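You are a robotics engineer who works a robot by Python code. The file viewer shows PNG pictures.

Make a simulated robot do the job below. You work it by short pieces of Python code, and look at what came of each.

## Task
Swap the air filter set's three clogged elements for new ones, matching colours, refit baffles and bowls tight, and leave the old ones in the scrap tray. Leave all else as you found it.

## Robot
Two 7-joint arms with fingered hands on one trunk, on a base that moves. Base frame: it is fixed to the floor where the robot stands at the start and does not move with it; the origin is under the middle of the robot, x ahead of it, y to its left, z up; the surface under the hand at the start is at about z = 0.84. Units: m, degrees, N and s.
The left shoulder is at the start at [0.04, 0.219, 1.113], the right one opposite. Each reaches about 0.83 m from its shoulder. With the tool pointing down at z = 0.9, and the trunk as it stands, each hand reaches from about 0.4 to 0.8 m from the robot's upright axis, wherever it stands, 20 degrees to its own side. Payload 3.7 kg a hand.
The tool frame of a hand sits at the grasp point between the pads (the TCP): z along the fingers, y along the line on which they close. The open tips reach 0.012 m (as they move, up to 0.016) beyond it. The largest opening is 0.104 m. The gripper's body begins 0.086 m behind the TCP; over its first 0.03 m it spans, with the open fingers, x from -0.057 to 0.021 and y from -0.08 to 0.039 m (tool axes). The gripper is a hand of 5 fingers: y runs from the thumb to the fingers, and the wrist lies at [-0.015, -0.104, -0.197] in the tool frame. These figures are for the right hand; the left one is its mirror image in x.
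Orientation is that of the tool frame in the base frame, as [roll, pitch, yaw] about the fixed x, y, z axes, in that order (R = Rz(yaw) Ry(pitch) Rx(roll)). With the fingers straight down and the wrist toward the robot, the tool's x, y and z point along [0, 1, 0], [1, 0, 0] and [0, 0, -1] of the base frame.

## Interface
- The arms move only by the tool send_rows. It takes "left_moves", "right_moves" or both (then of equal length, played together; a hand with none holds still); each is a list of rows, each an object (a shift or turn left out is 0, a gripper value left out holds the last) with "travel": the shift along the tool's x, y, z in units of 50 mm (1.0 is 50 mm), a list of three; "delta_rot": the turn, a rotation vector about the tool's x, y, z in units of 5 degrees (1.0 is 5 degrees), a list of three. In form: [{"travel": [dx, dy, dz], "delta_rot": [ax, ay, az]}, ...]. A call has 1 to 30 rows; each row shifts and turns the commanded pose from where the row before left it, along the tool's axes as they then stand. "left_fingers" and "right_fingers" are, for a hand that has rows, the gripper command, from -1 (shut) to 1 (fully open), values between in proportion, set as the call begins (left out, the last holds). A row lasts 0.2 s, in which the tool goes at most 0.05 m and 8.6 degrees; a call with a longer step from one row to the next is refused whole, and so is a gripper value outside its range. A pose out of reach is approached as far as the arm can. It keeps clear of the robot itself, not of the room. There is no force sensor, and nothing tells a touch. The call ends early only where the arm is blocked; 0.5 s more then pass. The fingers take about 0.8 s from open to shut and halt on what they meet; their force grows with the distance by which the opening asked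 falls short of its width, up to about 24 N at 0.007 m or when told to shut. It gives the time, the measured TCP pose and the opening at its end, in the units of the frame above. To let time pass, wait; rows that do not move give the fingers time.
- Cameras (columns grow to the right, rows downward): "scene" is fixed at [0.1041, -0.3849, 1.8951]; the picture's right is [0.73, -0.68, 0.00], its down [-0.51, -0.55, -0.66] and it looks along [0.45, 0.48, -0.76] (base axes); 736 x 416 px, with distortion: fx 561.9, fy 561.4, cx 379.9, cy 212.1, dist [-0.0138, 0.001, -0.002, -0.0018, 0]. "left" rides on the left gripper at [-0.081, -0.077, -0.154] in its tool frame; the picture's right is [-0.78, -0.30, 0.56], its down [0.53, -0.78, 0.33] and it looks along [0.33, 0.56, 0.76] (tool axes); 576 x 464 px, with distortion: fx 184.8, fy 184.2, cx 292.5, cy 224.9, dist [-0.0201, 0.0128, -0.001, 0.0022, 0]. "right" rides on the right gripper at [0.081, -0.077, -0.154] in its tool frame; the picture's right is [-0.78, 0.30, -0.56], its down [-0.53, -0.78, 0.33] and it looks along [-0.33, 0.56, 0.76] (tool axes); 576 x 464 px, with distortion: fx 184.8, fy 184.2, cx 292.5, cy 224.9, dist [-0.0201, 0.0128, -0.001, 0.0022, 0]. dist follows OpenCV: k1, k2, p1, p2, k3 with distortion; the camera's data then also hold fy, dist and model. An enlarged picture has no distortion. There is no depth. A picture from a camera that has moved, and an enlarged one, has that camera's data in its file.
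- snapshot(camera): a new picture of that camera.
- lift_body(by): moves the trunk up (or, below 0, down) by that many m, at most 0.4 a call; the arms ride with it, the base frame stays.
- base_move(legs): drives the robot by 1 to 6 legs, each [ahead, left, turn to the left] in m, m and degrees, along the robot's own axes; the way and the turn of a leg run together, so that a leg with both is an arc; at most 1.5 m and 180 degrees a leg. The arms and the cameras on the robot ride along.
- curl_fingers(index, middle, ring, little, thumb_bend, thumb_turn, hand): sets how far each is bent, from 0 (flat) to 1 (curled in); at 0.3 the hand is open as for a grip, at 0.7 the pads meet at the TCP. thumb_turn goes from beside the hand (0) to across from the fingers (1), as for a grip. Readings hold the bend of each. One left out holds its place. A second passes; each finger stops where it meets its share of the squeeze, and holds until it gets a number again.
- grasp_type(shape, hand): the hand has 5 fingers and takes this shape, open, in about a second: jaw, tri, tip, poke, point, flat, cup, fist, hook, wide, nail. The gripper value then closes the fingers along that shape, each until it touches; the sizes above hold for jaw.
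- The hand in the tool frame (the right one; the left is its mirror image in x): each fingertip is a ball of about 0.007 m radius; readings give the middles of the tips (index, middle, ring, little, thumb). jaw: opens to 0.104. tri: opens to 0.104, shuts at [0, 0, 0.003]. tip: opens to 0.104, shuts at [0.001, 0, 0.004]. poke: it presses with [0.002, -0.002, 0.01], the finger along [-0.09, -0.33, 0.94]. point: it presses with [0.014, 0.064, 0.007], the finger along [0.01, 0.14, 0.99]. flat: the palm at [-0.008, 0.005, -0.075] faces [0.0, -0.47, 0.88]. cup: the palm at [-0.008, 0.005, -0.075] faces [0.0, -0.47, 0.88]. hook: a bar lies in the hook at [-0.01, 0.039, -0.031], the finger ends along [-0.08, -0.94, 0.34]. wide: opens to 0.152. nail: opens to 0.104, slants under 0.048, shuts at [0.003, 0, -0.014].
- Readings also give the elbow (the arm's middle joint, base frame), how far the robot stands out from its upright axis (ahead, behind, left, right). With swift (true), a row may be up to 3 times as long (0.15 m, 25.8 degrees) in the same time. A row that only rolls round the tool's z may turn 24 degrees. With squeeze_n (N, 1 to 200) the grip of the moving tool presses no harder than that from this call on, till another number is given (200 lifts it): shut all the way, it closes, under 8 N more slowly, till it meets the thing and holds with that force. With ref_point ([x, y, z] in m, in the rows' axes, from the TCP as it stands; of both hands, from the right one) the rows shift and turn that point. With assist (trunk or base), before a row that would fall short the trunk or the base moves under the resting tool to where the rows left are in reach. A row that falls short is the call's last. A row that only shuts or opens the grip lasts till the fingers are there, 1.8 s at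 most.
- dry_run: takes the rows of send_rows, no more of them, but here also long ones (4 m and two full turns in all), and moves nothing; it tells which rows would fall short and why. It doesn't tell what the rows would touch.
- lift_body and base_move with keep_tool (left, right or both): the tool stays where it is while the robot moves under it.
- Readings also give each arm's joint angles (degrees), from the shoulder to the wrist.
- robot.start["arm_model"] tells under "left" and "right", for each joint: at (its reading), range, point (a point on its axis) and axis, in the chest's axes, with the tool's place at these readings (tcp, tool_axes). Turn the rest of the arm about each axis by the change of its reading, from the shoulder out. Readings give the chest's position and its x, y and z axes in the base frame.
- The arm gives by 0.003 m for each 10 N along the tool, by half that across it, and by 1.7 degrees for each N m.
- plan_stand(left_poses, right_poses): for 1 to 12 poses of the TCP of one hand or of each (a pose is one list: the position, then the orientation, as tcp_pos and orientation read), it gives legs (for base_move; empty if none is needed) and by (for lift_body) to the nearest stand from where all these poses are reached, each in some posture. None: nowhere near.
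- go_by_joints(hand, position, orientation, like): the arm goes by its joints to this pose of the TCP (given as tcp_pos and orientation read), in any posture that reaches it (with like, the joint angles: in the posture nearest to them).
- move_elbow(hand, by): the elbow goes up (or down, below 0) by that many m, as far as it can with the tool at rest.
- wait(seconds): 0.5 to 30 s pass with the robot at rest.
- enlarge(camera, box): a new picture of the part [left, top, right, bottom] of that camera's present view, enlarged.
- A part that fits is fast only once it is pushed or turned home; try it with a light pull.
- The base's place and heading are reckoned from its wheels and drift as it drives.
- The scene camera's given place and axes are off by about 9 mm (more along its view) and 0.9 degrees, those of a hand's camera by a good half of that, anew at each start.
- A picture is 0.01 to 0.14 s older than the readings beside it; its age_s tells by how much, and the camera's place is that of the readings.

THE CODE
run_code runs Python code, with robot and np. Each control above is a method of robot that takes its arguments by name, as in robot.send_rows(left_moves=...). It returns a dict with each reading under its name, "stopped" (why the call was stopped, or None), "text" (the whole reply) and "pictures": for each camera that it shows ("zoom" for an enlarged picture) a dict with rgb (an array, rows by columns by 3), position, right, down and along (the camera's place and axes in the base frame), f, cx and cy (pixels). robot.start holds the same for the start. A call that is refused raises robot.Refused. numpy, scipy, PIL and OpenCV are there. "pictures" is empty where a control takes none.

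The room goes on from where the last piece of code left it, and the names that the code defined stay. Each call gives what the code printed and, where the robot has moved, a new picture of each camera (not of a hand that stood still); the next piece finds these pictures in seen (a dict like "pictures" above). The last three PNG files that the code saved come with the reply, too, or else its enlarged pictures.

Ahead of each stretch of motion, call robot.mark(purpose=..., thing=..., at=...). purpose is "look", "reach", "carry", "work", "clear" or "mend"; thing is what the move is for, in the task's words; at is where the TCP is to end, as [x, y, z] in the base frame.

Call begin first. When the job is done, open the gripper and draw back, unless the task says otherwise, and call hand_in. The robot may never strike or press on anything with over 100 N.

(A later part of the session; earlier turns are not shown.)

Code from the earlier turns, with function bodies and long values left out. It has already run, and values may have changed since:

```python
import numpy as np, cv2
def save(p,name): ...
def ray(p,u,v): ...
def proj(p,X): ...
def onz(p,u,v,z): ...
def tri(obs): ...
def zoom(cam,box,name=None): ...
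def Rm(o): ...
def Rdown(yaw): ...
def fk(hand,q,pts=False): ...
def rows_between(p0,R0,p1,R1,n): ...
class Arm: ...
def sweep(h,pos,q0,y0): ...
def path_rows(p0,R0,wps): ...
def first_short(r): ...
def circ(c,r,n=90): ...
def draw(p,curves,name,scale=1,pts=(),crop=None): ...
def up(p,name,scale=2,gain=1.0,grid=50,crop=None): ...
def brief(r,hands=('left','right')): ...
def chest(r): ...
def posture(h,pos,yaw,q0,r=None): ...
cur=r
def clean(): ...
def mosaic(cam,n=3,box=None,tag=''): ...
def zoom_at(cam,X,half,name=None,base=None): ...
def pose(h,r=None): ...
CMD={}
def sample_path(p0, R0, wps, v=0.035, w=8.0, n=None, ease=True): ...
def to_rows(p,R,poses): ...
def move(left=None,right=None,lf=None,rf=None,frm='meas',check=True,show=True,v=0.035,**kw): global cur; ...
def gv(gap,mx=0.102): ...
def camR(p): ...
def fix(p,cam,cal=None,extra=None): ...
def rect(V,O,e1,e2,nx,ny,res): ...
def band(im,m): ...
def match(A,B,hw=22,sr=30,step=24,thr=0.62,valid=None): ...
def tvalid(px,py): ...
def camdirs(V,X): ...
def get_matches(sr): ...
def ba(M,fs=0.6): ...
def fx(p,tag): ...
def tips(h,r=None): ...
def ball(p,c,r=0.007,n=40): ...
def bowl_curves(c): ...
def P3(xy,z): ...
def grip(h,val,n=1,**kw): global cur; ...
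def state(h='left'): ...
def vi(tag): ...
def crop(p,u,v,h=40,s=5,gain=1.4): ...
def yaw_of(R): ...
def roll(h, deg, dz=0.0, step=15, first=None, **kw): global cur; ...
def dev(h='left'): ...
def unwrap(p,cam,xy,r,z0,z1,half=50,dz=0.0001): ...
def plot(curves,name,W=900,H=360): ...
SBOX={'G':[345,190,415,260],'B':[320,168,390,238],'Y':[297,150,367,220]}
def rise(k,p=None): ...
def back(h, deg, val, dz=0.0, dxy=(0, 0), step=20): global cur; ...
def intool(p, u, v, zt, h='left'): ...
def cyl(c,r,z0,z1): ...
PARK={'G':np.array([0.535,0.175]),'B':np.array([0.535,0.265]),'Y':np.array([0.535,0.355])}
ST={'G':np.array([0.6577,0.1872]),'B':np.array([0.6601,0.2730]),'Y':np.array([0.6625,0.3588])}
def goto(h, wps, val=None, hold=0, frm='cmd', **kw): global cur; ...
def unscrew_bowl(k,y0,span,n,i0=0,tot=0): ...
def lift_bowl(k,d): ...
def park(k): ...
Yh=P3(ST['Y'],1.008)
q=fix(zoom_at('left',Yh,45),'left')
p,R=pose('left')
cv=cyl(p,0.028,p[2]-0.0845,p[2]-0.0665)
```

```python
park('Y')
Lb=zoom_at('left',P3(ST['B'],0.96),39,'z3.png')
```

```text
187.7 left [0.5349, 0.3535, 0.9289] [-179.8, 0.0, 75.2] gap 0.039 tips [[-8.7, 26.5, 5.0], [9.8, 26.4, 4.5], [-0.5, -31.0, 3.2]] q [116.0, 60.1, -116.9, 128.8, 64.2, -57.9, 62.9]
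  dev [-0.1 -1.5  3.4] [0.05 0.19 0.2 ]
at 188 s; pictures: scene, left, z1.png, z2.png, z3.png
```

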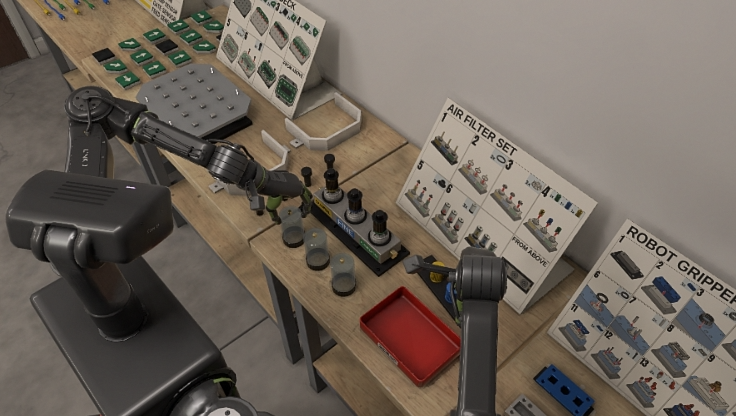

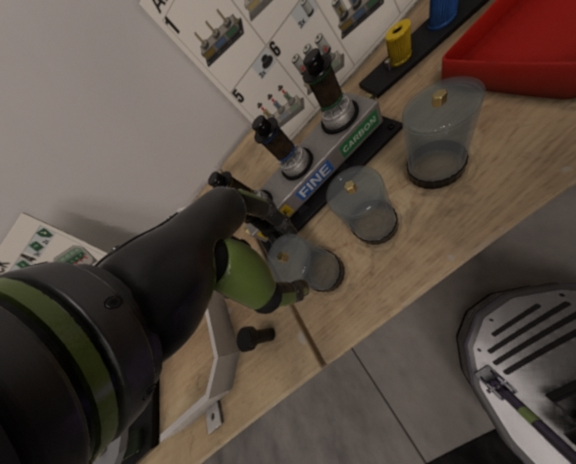

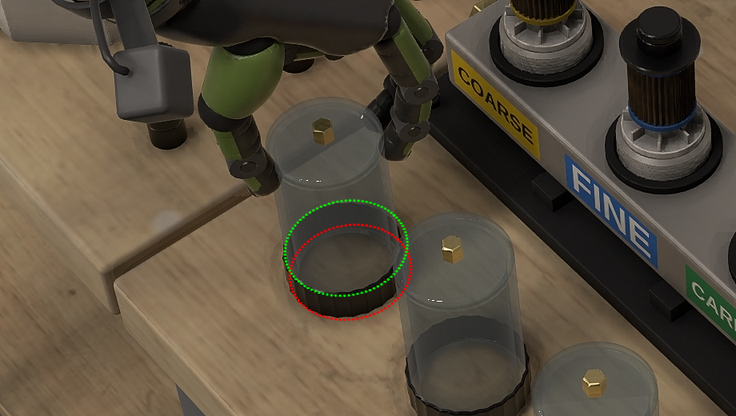

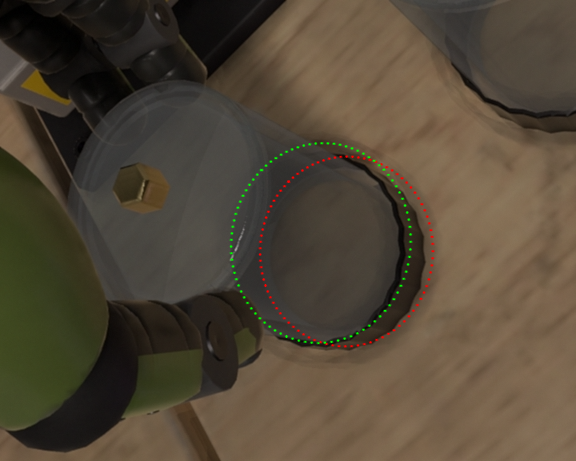

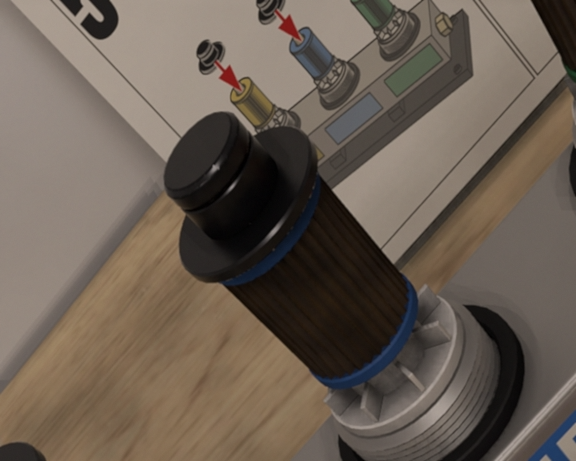

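```python
robot.mark(purpose='clear',thing="coarse station's bowl",at=[0.535,0.355,0.985])
goto('left',[(P3(PARK['Y'],0.985),Rdown(72),0.025)],val=gv(0.066),hold=2)
p,R=CMD['left'];CMD['left']=(p+[0.0015,-0.0013,0.0025],R)
robot.mark(purpose='reach',thing="coarse station's baffle",at=[0.6625,0.3588,0.984])
goto('left',[(P3([0.56,0.357],1.025),Rdown(52)),(P3(ST['Y'],1.022),Rdown(5)),(P3(ST['Y'],1.005),Rdown(-8))],val=gv(0.034))
def baffle_curves(xy,dz=0): return cyl(xy,0.0175,0.970+dz,0.973+dz)+[circ([xy[0],xy[1],0.9845+dz],0.0088)]
Lb2=zoom_at('left',P3(ST['Y'],0.98),39);q=fix(Lb2,'left');draw(q,baffle_curves(ST['Y'])+[ball(q,t) for t in tips('left')[[0,1,4]]],'z1.png',2)
draw(fix(Lb,'left'),baffle_curves(ST['B'])+cyl(ST['B'],0.0145,0.933,0.970),'z2.png',2)
SBb=zoom('scene',SBOX['B']);SYb=zoom('scene',SBOX['Y']);SGb=zoom('scene',SBOX['G'])
draw(fix(SBb,'scene'),baffle_curves(ST['B'])+baffle_curves(ST['G'])+baffle_curves(ST['Y']),'z3.png',2)
```

```text
189.9 left [0.5348, 0.355, 0.9888] [-179.8, 0.1, 72.0] gap 0.0694 tips [[-7.8, 41.2, 4.0], [9.2, 41.2, 4.2], [0.2, -42.8, 2.5]] q [124.6, 60.5, -113.7, 126.3, 78.6, -60.7, 52.3]
  dev [-0.2  0.   3.8] [-0.03  0.22 -0.  ]
192.7 left [0.6629, 0.3589, 1.0053] [179.7, 0.1, -7.8] gap 0.033 tips [[-7.4, 24.1, 4.4], [9.0, 24.7, 3.7], [0.3, -25.0, 2.6]] q [101.2, 33.2, -93.8, 52.7, 132.3, -88.6, -76.5]
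  dev [0.4 0.1 0.3] [-0.28  0.14  0.2 ]
at 193 s; pictures: scene, left, z1.png, z2.png, z3.png
```

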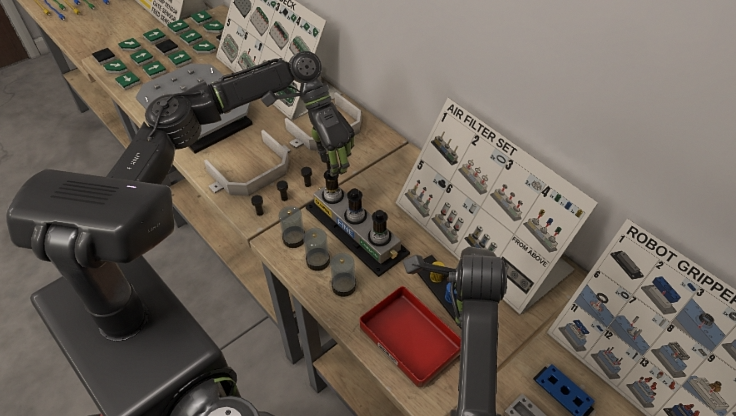

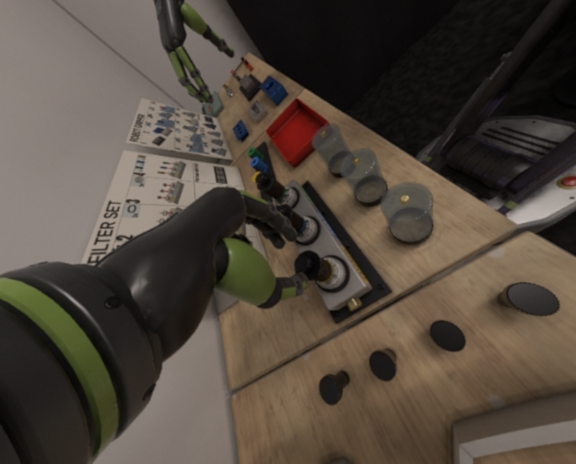

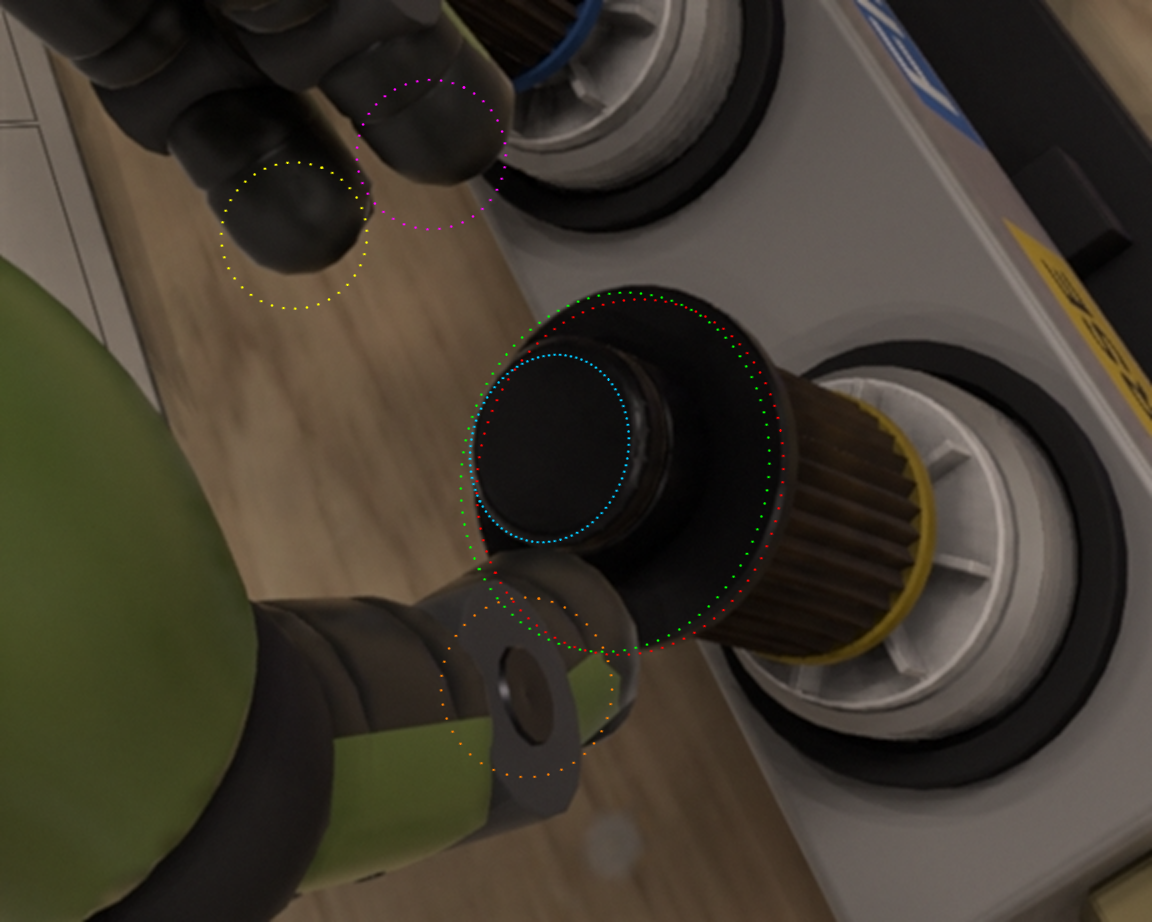

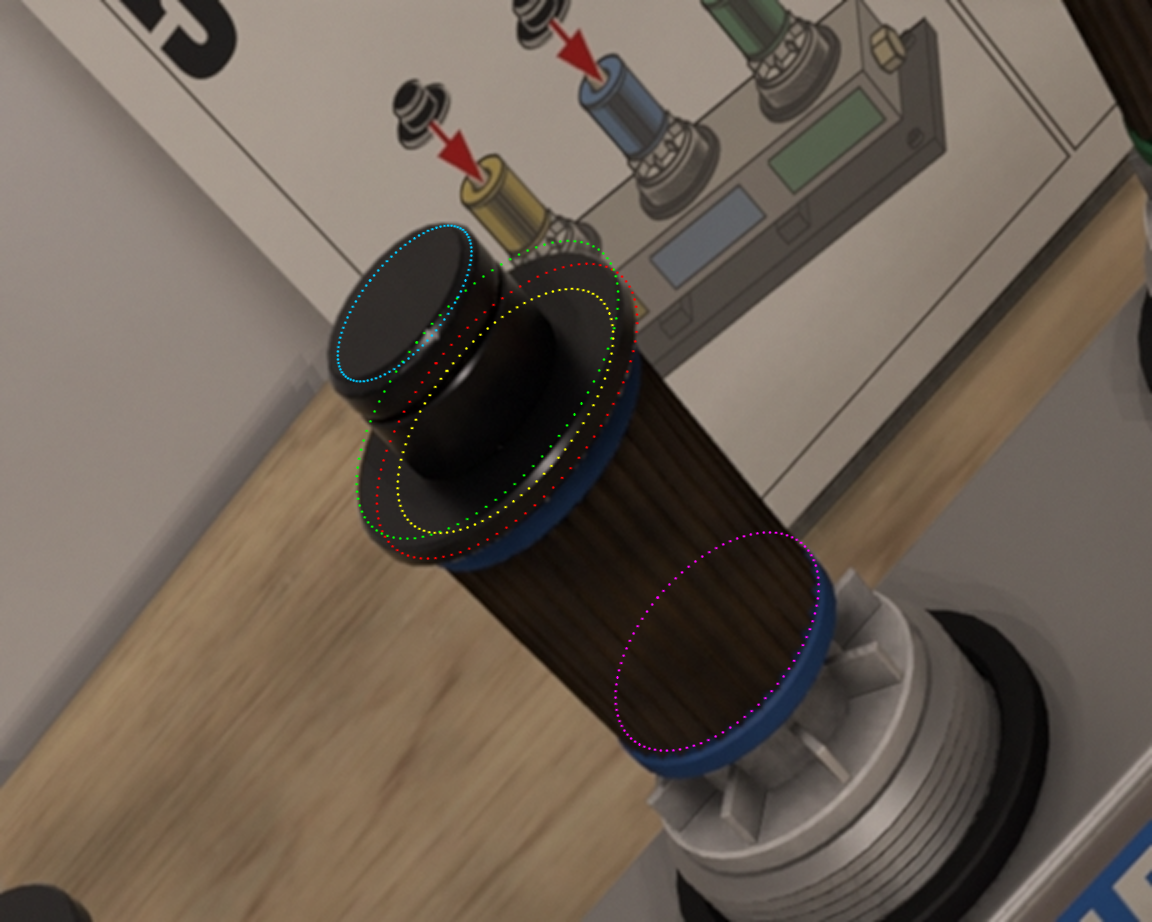

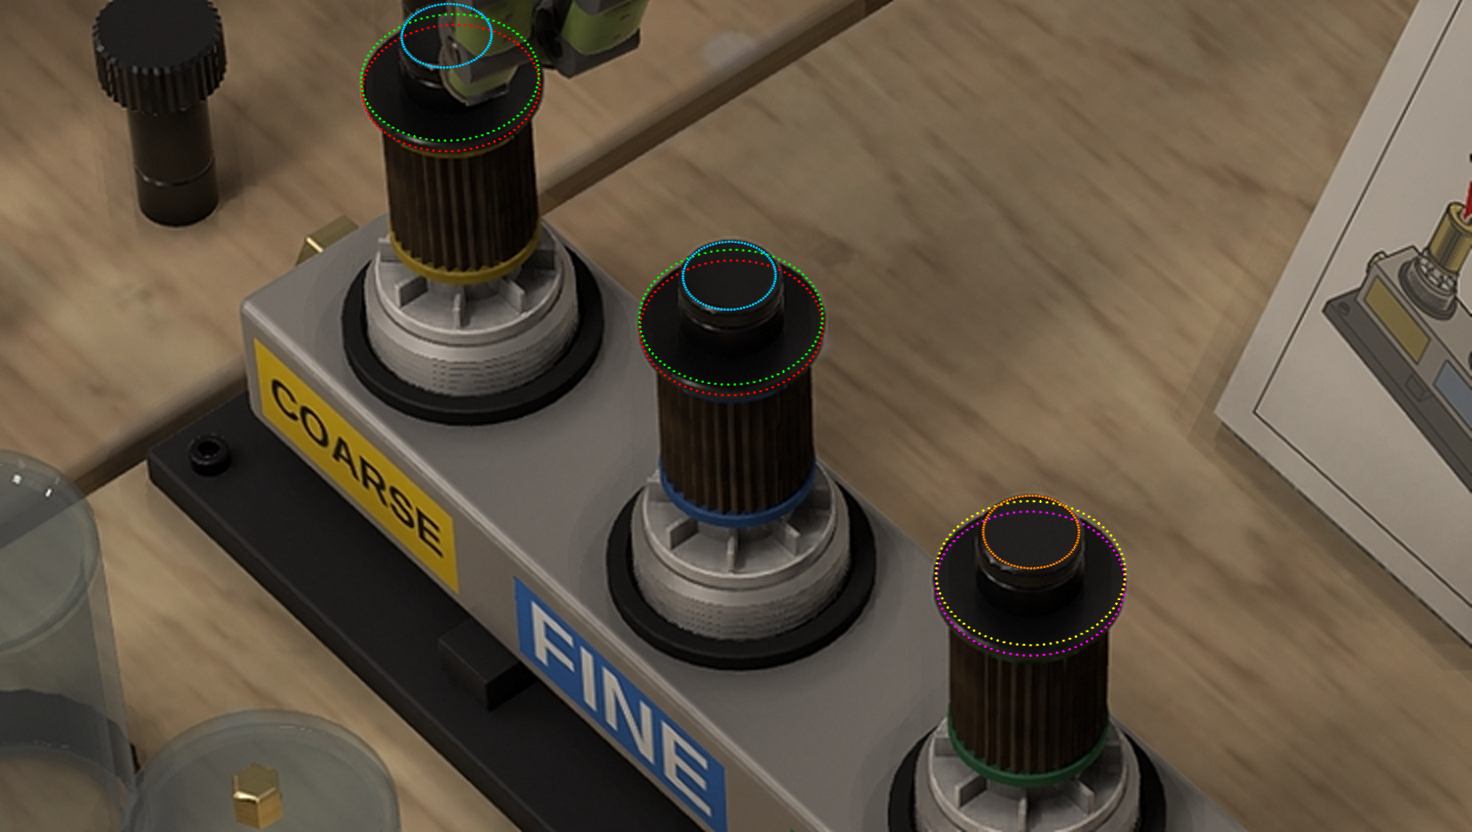

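```python
goto('left',[(P3(ST['Y']+[0,-0.0005],0.982),Rdown(-10),0.012)])
grip('left',-1);state();print(dev())
K0=zoom_at('left',P3(ST['Y'],0.98),39);up(K0,'z1.png',2,1.8,grid=0)
KS0=zoom('scene',SBOX['Y']);up(KS0,'z2.png',3,1.8,grid=0,crop=(240,20,500,300))
KR0=zoom_at('right',P3(ST['Y'],0.97),39);up(KR0,'z3.png',2,1.8,grid=0)
```

```text
193.7 left [0.6631, 0.3577, 0.9822] [179.8, 0.2, -10.0] gap 0.033 tips [[-7.4, 24.1, 4.4], [9.0, 24.7, 3.7], [0.3, -25.0, 2.6]] q [98.5, 32.8, -93.3, 51.9, 131.4, -88.6, -79.6]
  dev [ 0.6 -0.6  0.2] [-0.16  0.23  0.  ]
195.0 left [0.6631, 0.3574, 0.9824] [179.7, 0.2, -10.0] gap 0.0108 tips [[-9.4, 11.1, 5.3], [8.9, 11.0, 3.8], [0.3, -16.6, 3.3]] q [98.5, 32.8, -93.3, 51.9, 131.4, -88.5, -79.5]
(array([ 0.6, -0.9,  0.4]), array([-0.26,  0.25,  0.  ]))
at 195 s; pictures: scene, left, z1.png, z2.png, z3.png
```

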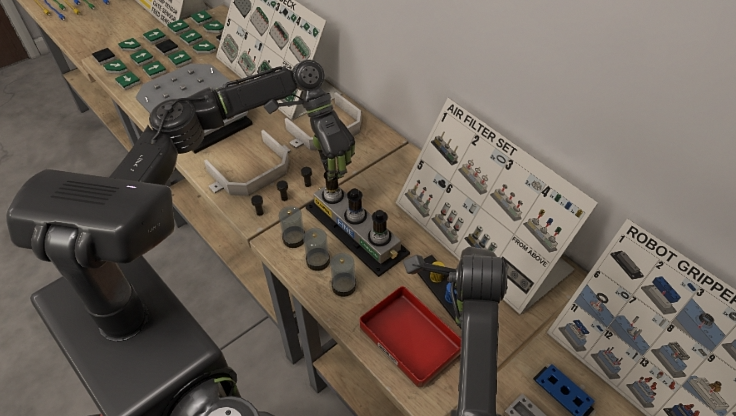

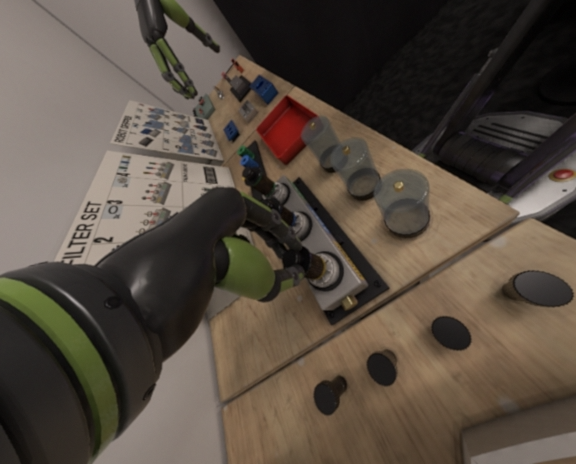

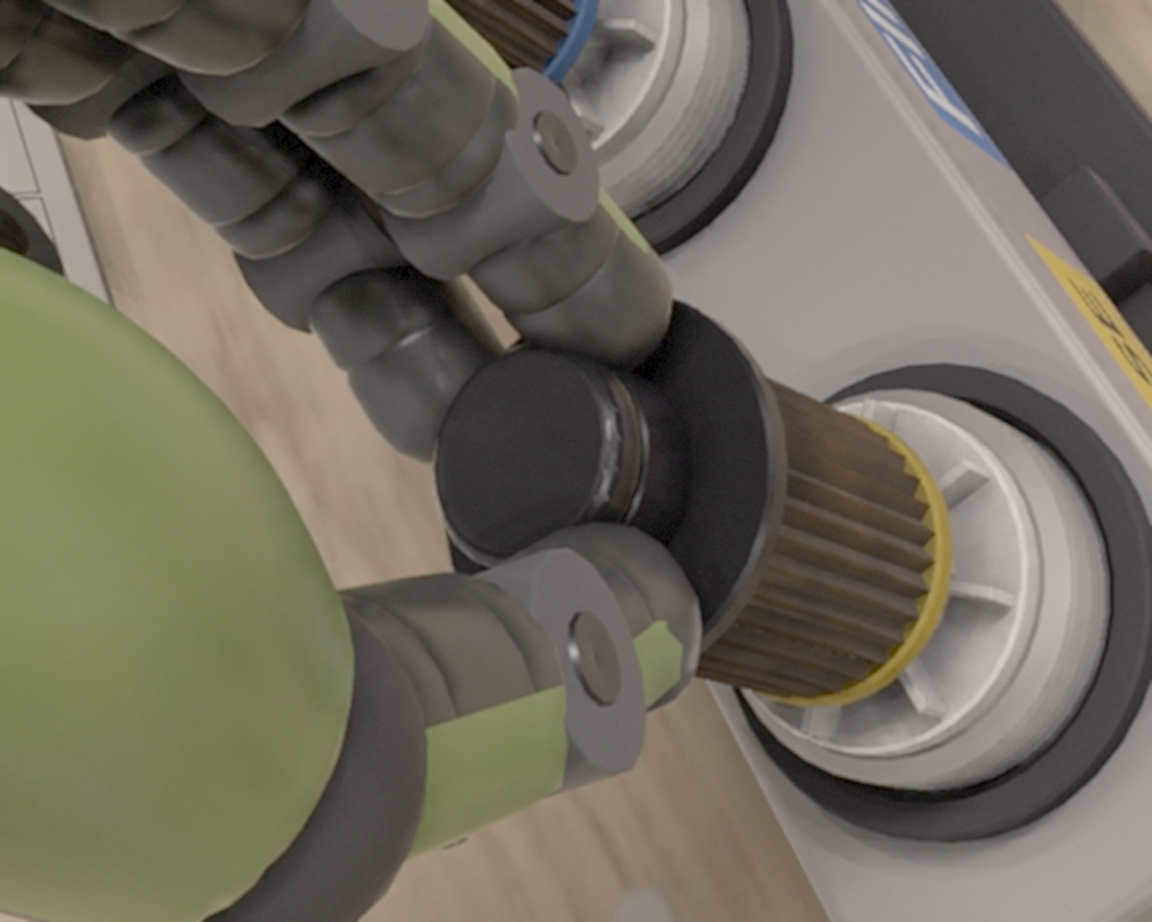

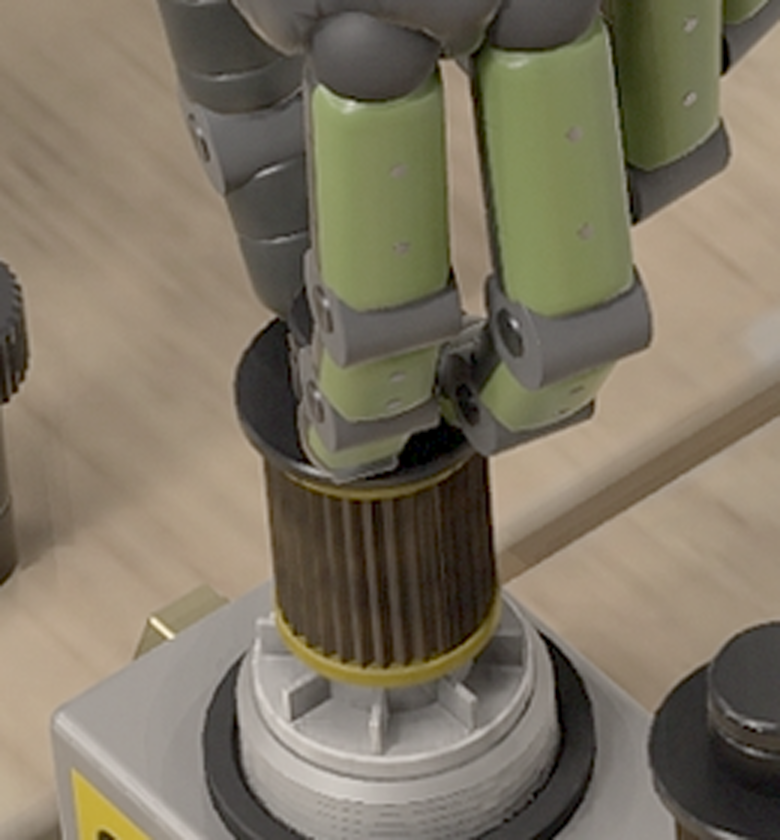

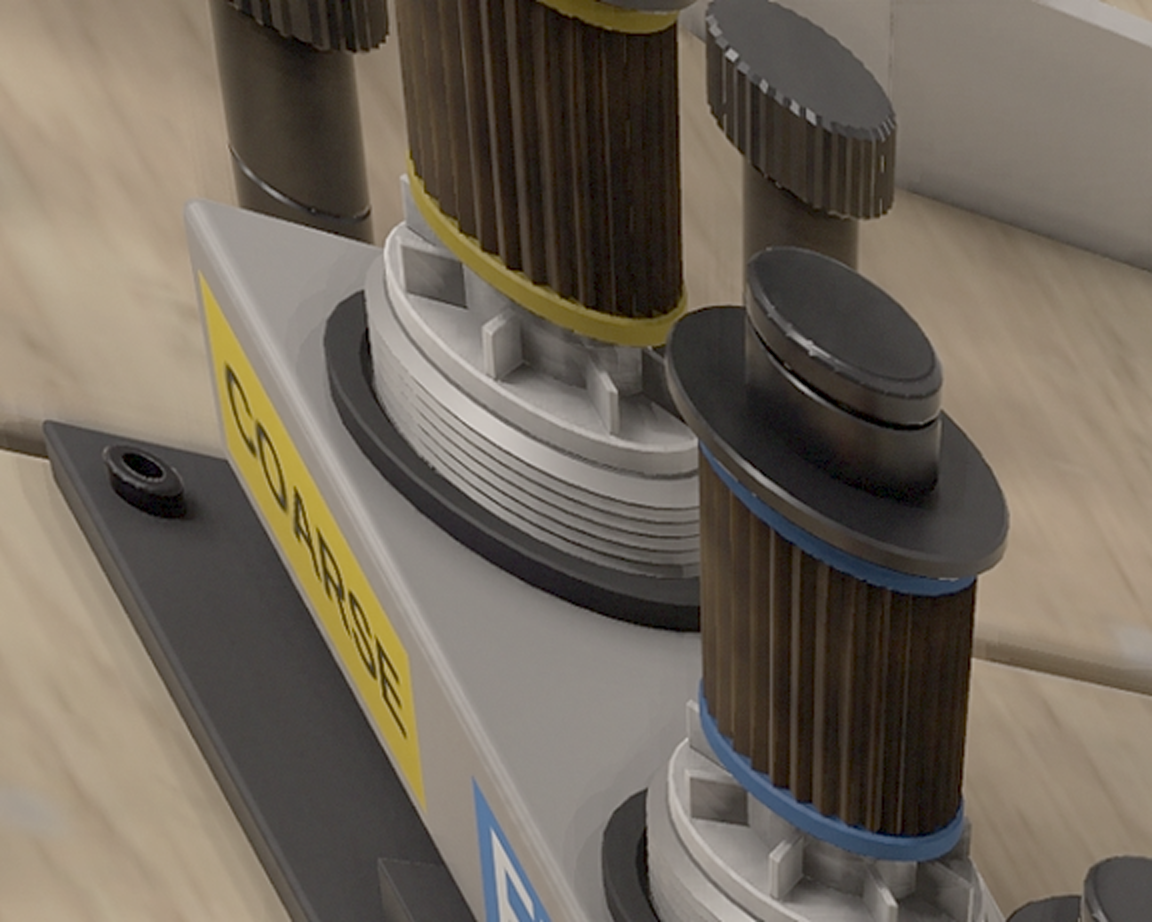

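```python
BREF={'G':SGb,'B':SBb,'Y':SYb}
def bprof(p,k,a0=-55,a1=-5):
    z,U=unwrap(p,'scene',ST[k],0.018,0.955,0.99,60);return z,U[:,int((a0+60)*2):int((a1+60)*2)].mean(1)
robot.mark(purpose='work',thing="coarse station's baffle",at=[0.6625,0.3588,0.986])
roll('left',186,0.0006,step=15);state();print(dev())
K1=zoom_at('left',P3(ST['Y'],0.98),39);up(K1,'z1.png',2,1.8,grid=0)
KS1=zoom('scene',SBOX['Y']);up(KS1,'z2.png',3,1.8,grid=0,crop=(240,20,500,300))
plot([bprof(SYb,'Y'),bprof(KS1,'Y'),bprof(SBb,'B'),bprof(SGb,'G')],'z3.png')
```

```text
198.3 left [0.6679, 0.3601, 0.9839] [179.8, 0.8, 176.4] gap 0.0001 tips [[-6.9, -8.8, -0.1], [6.3, 14.0, 7.0], [2.8, 12.7, -5.6]] q [116.7, 14.2, -123.6, 70.1, 95.4, -100.6, 131.5]
(array([5.4, 1.8, 1.3]), array([ 0.15, -0.81,  0.4 ]))
at 198 s; pictures: scene, left, z1.png, z2.png, z3.png
```

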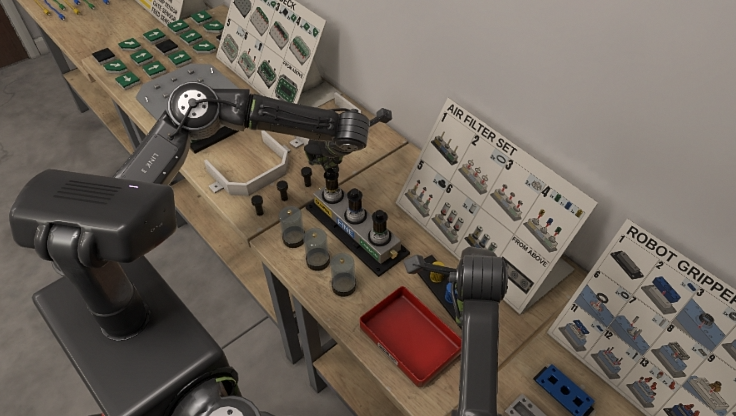

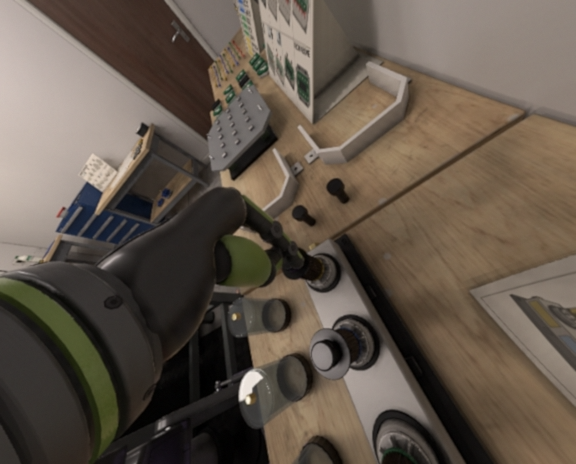

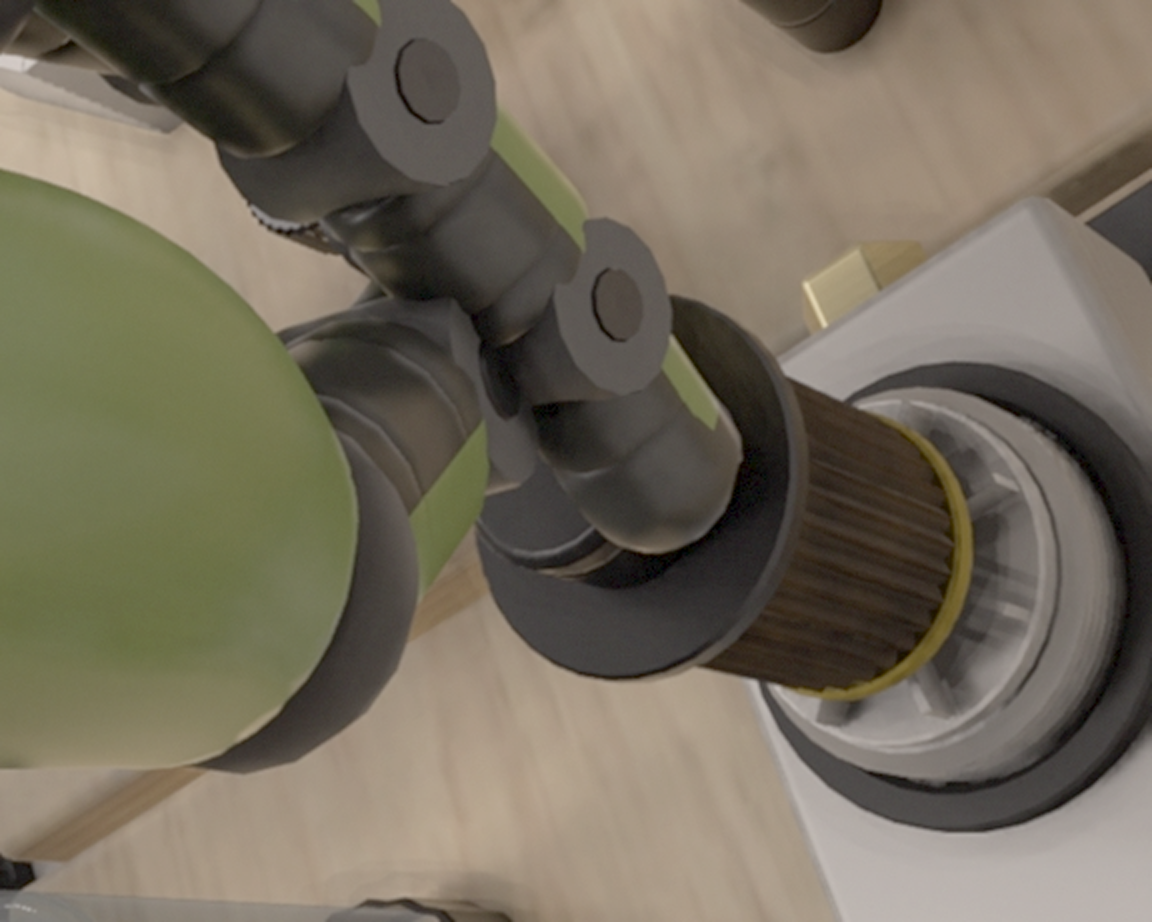

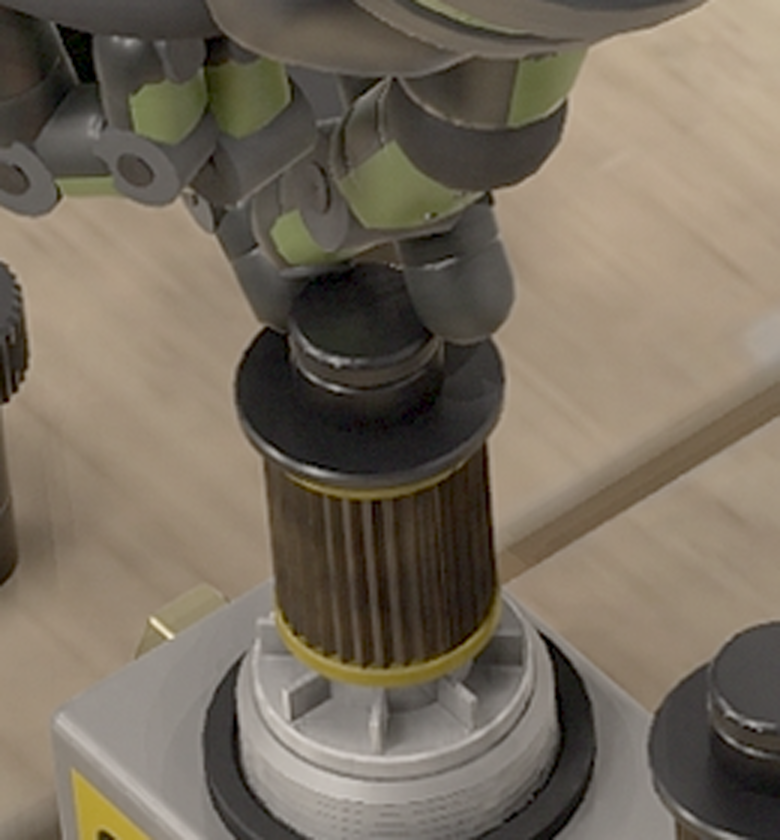

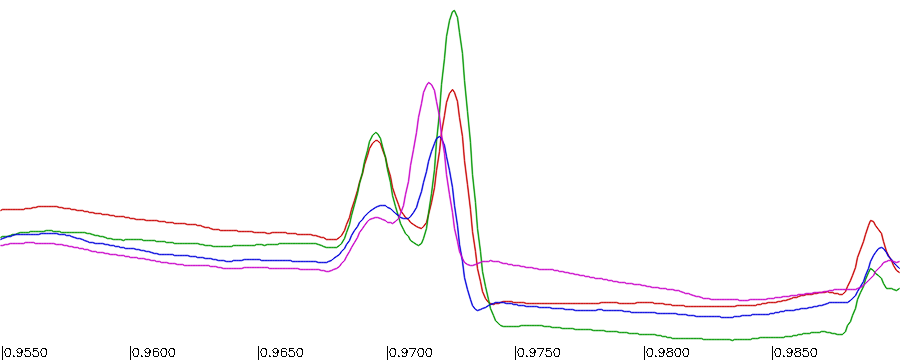

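```python
X,e=tri([(fix(K1,'left'),657/2,470/2),(fix(KS1,'scene'),394.3,117.7)]);print('index seen',X,e,'reported',tips('left')[0])
p,R=pose('left');print('in tool',R.T@(X-p),cur['left_fingertips'][0])
X,e=tri([(fix(K1,'left'),555/2,475/2),(fix(KS1,'scene'),240+364/3,20+312/3)]);print('knob top',X,e,R.T@(X-p))
for nm,pp,c in [('z1.png',K1,'left'),('z2.png',KS1,'scene')]:
    q=dict(fix(pp,c));q['rgb']=(255*(q['rgb']/255.)**0.6).astype(np.uint8);draw(q,[ball(q,t) for t in tips('left')[[0,1,4]]]+[circ(P3(ST['Y'],0.984),0.0098),circ(P3(ST['Y'],0.972),0.018)],nm,2)
print(cur['left_bend'])
```

```text
index seen [0.6734 0.3501 0.9867] [0.00030337391782567235, 0.00030337391782553303] reported [0.6742 0.3509 0.9841]
in tool [-0.0062 -0.0096 -0.0028] [-0.0069, -0.0088, -0.0001]
knob top [0.663  0.3571 0.9845] [0.001019495428663889, 0.0010194954286637632] [ 0.0047 -0.0033 -0.0007]
[0.74, 0.62, 1.0, 1.0, 0.8, 1.0]
at 198 s; pictures: z1.png, z2.png
```

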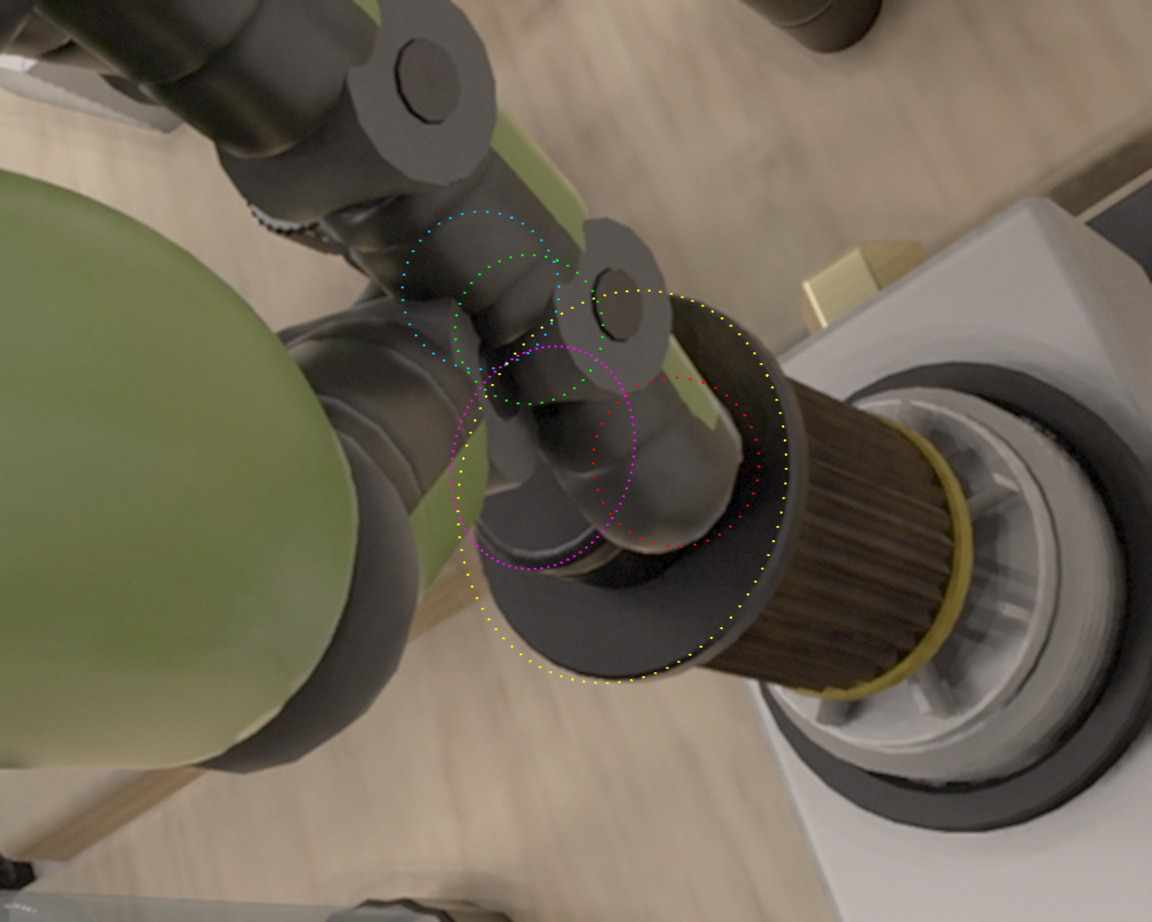

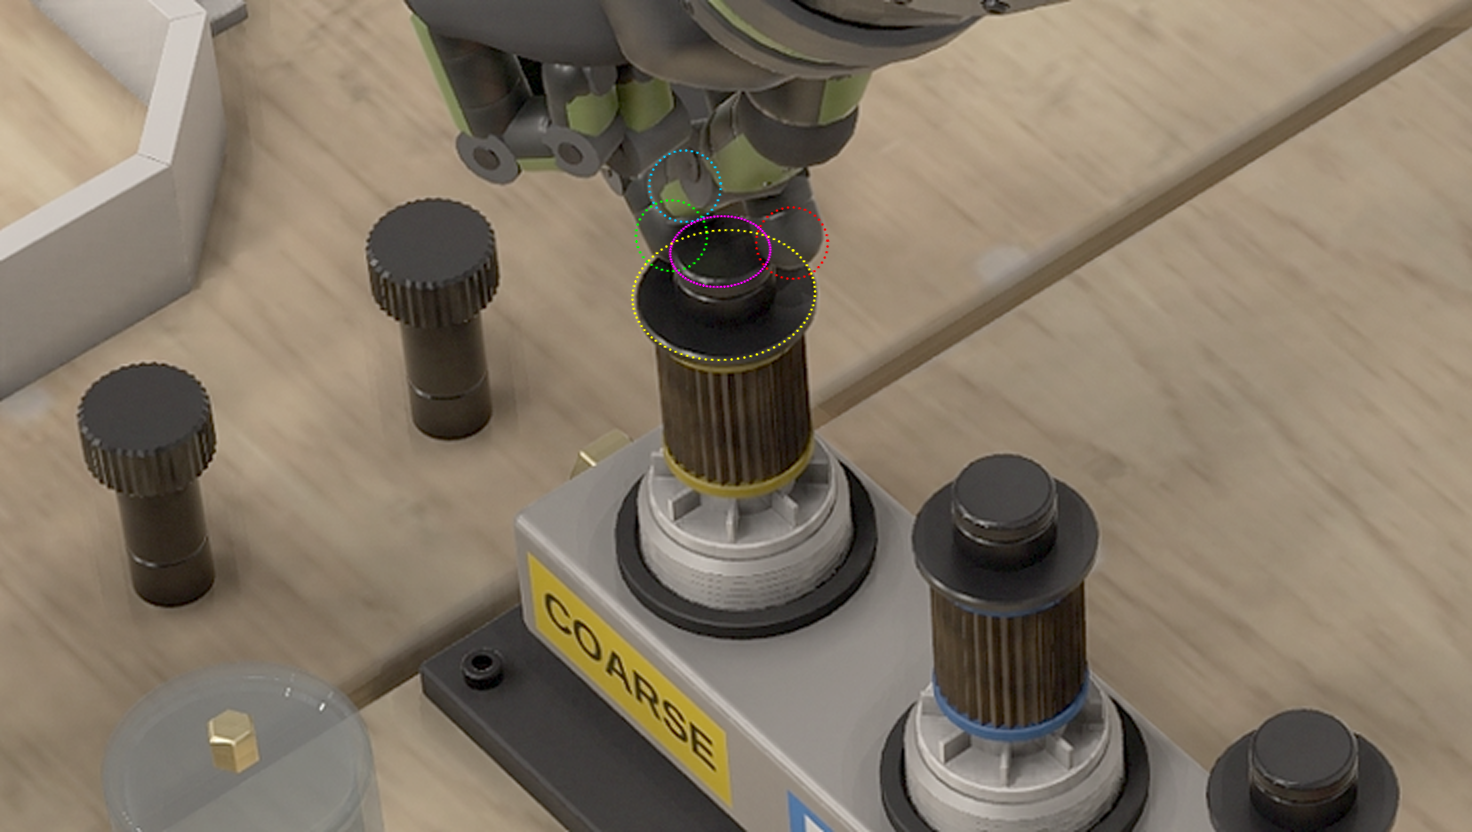

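```python
robot.mark(purpose='mend',thing="coarse station's baffle",at=[0.6625,0.3583,0.979])
p,R=CMD['left']
goto('left',[(p+[0,0,0.012],R,0.006)],val=gv(0.034))
back('left',-186,gv(0.034),dz=-0.004)
goto('left',[(P3(ST['Y']+[-0.0003,-0.0005],0.9785),Rdown(-10),0.008)])
grip('left',-1);state();print(dev())
K0=zoom_at('left',P3(ST['Y'],0.98),39);up(K0,'z1.png',2,1.8,grid=0)
KS0=zoom('scene',SBOX['Y']);up(KS0,'z2.png',3,1.8,grid=0,crop=(240,20,500,300))
```

```text
199.5 left [0.6625, 0.3595, 0.9944] [-179.9, -0.2, 176.1] gap 0.0364 tips [[-9.8, 24.9, 4.1], [8.6, 25.5, 3.9], [0.3, -25.4, 2.9]] q [117.4, 14.4, -123.0, 70.0, 96.1, -101.8, 130.2]
  dev [ 0.   1.2 -0.2] [-0.09  0.21  0.1 ]
203.3 left [0.6622, 0.3597, 0.9779] [179.7, 0.1, -9.9] gap 0.036 tips [[-9.8, 24.9, 4.1], [8.9, 23.9, 4.0], [0.3, -25.4, 2.9]] q [97.2, 33.1, -90.6, 52.5, 129.4, -89.1, -79.0]
  dev [ 0.   1.4 -0.6] [-0.28  0.15  0.1 ]
204.4 left [0.6627, 0.359, 0.9786] [179.6, 0.1, -10.0] gap 0.0247 tips [[-9.5, 16.6, 3.7], [8.8, 21.1, 3.9], [-0.7, -24.5, 2.4]] q [97.2, 33.1, -90.5, 52.5, 129.4, -89.1, -79.0]
(array([0.5, 0.7, 0.1]), array([-0.38,  0.17,  0.  ]))
at 204 s; pictures: scene, left, z1.png, z2.png
```

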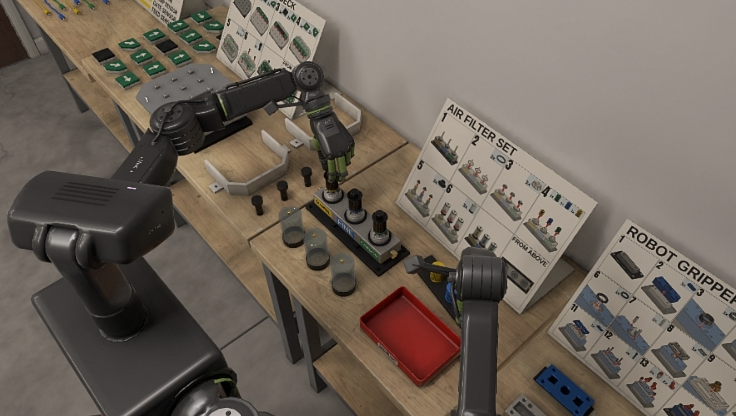

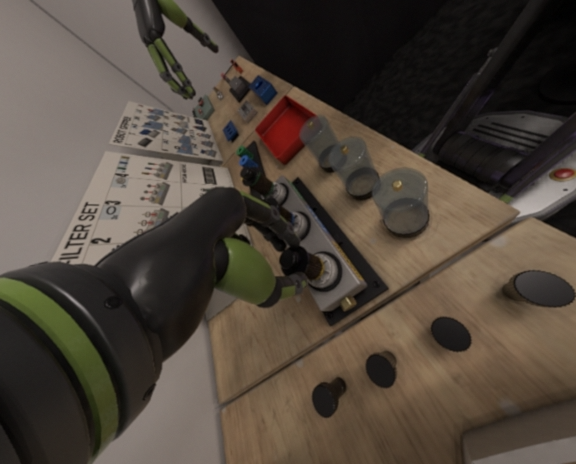

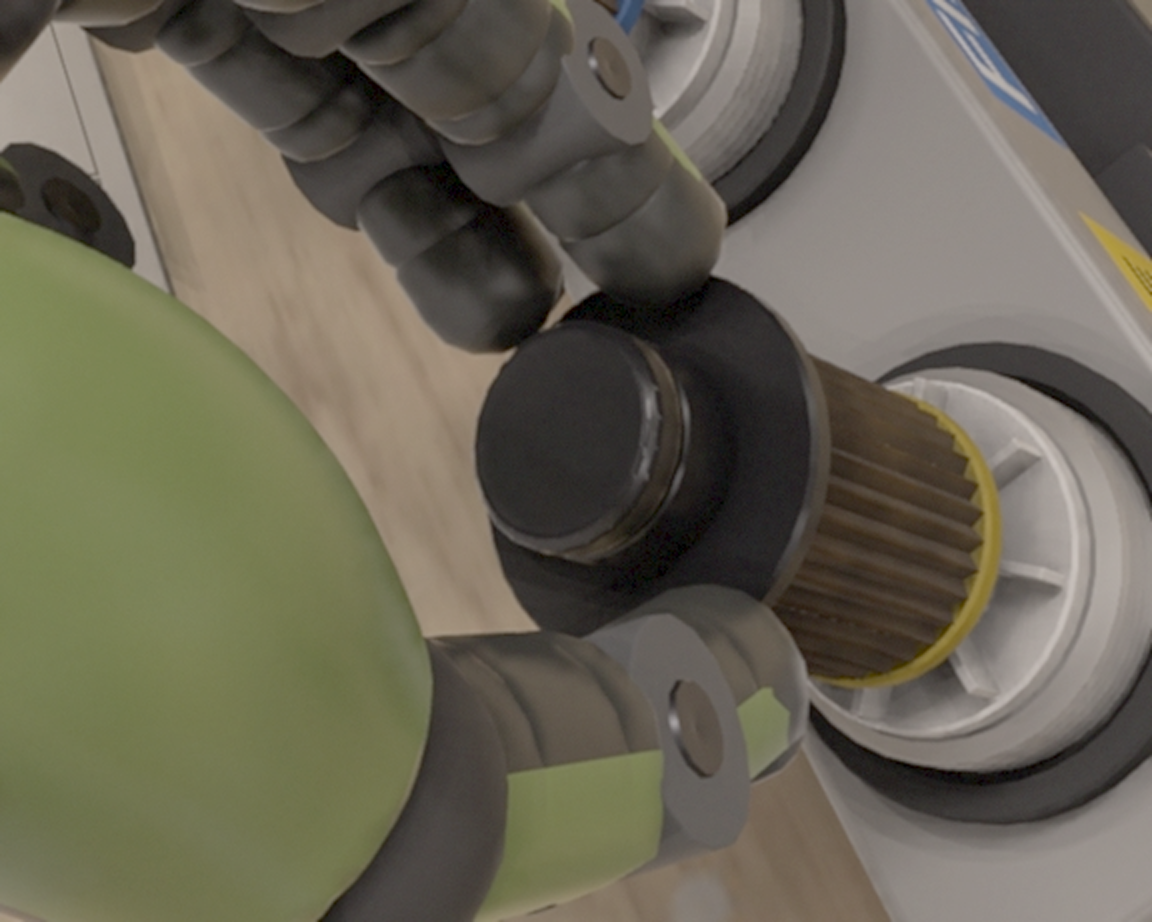

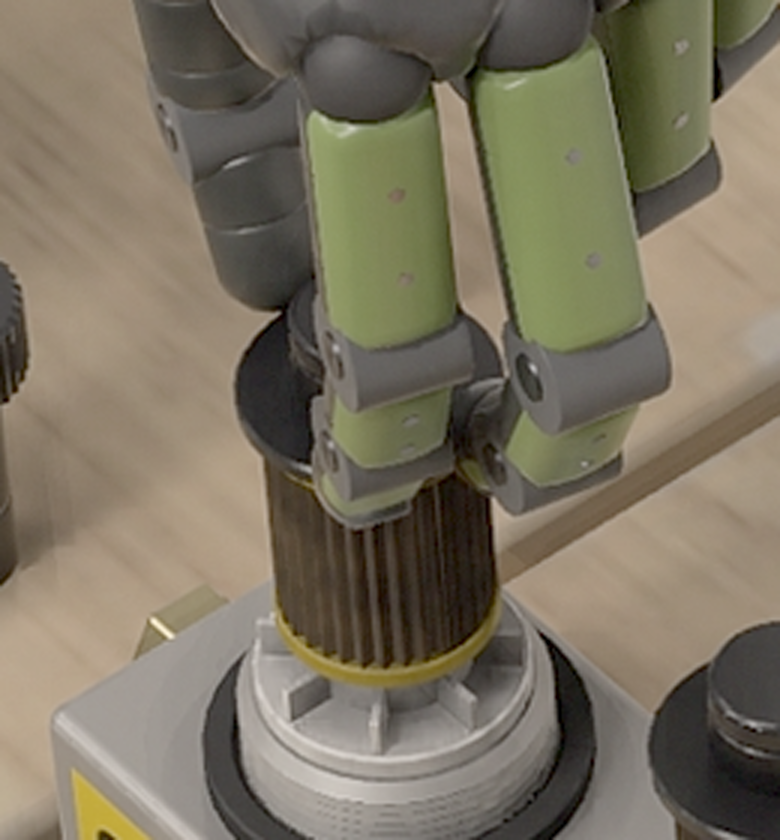

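```python
p,R=CMD['left']
goto('left',[(p+[0,0,0.002],R,0.002)],val=-1)
grip('left',-1);state();print(dev())
K0=zoom_at('left',P3(ST['Y'],0.98),39);up(K0,'z1.png',2,1.8,grid=0)
KS0=zoom('scene',SBOX['Y']);up(KS0,'z2.png',3,1.8,grid=0,crop=(240,20,500,300))
```

```text
205.3 left [0.6607, 0.3593, 0.9795] [179.5, 0.3, -10.0] gap 0.0169 tips [[-8.7, 12.3, 5.0], [8.4, 11.6, 1.0], [-1.3, -14.9, 2.7]] q [97.3, 33.1, -90.4, 52.4, 129.5, -89.4, -78.7]
  dev [-1.5  1.  -1. ] [-0.44  0.38  0.  ]
206.0 left [0.6612, 0.3598, 0.9793] [179.4, 0.2, -9.9] gap 0.012 tips [[-13.3, 5.6, 3.4], [10.5, 11.7, 0.7], [-2.2, -13.3, 1.3]] q [97.3, 33.2, -90.4, 52.4, 129.5, -89.3, -78.7]
(array([-1. ,  1.5, -1.2]), array([-0.56,  0.3 ,  0.1 ]))
at 206 s; pictures: scene, left, z1.png, z2.png
```

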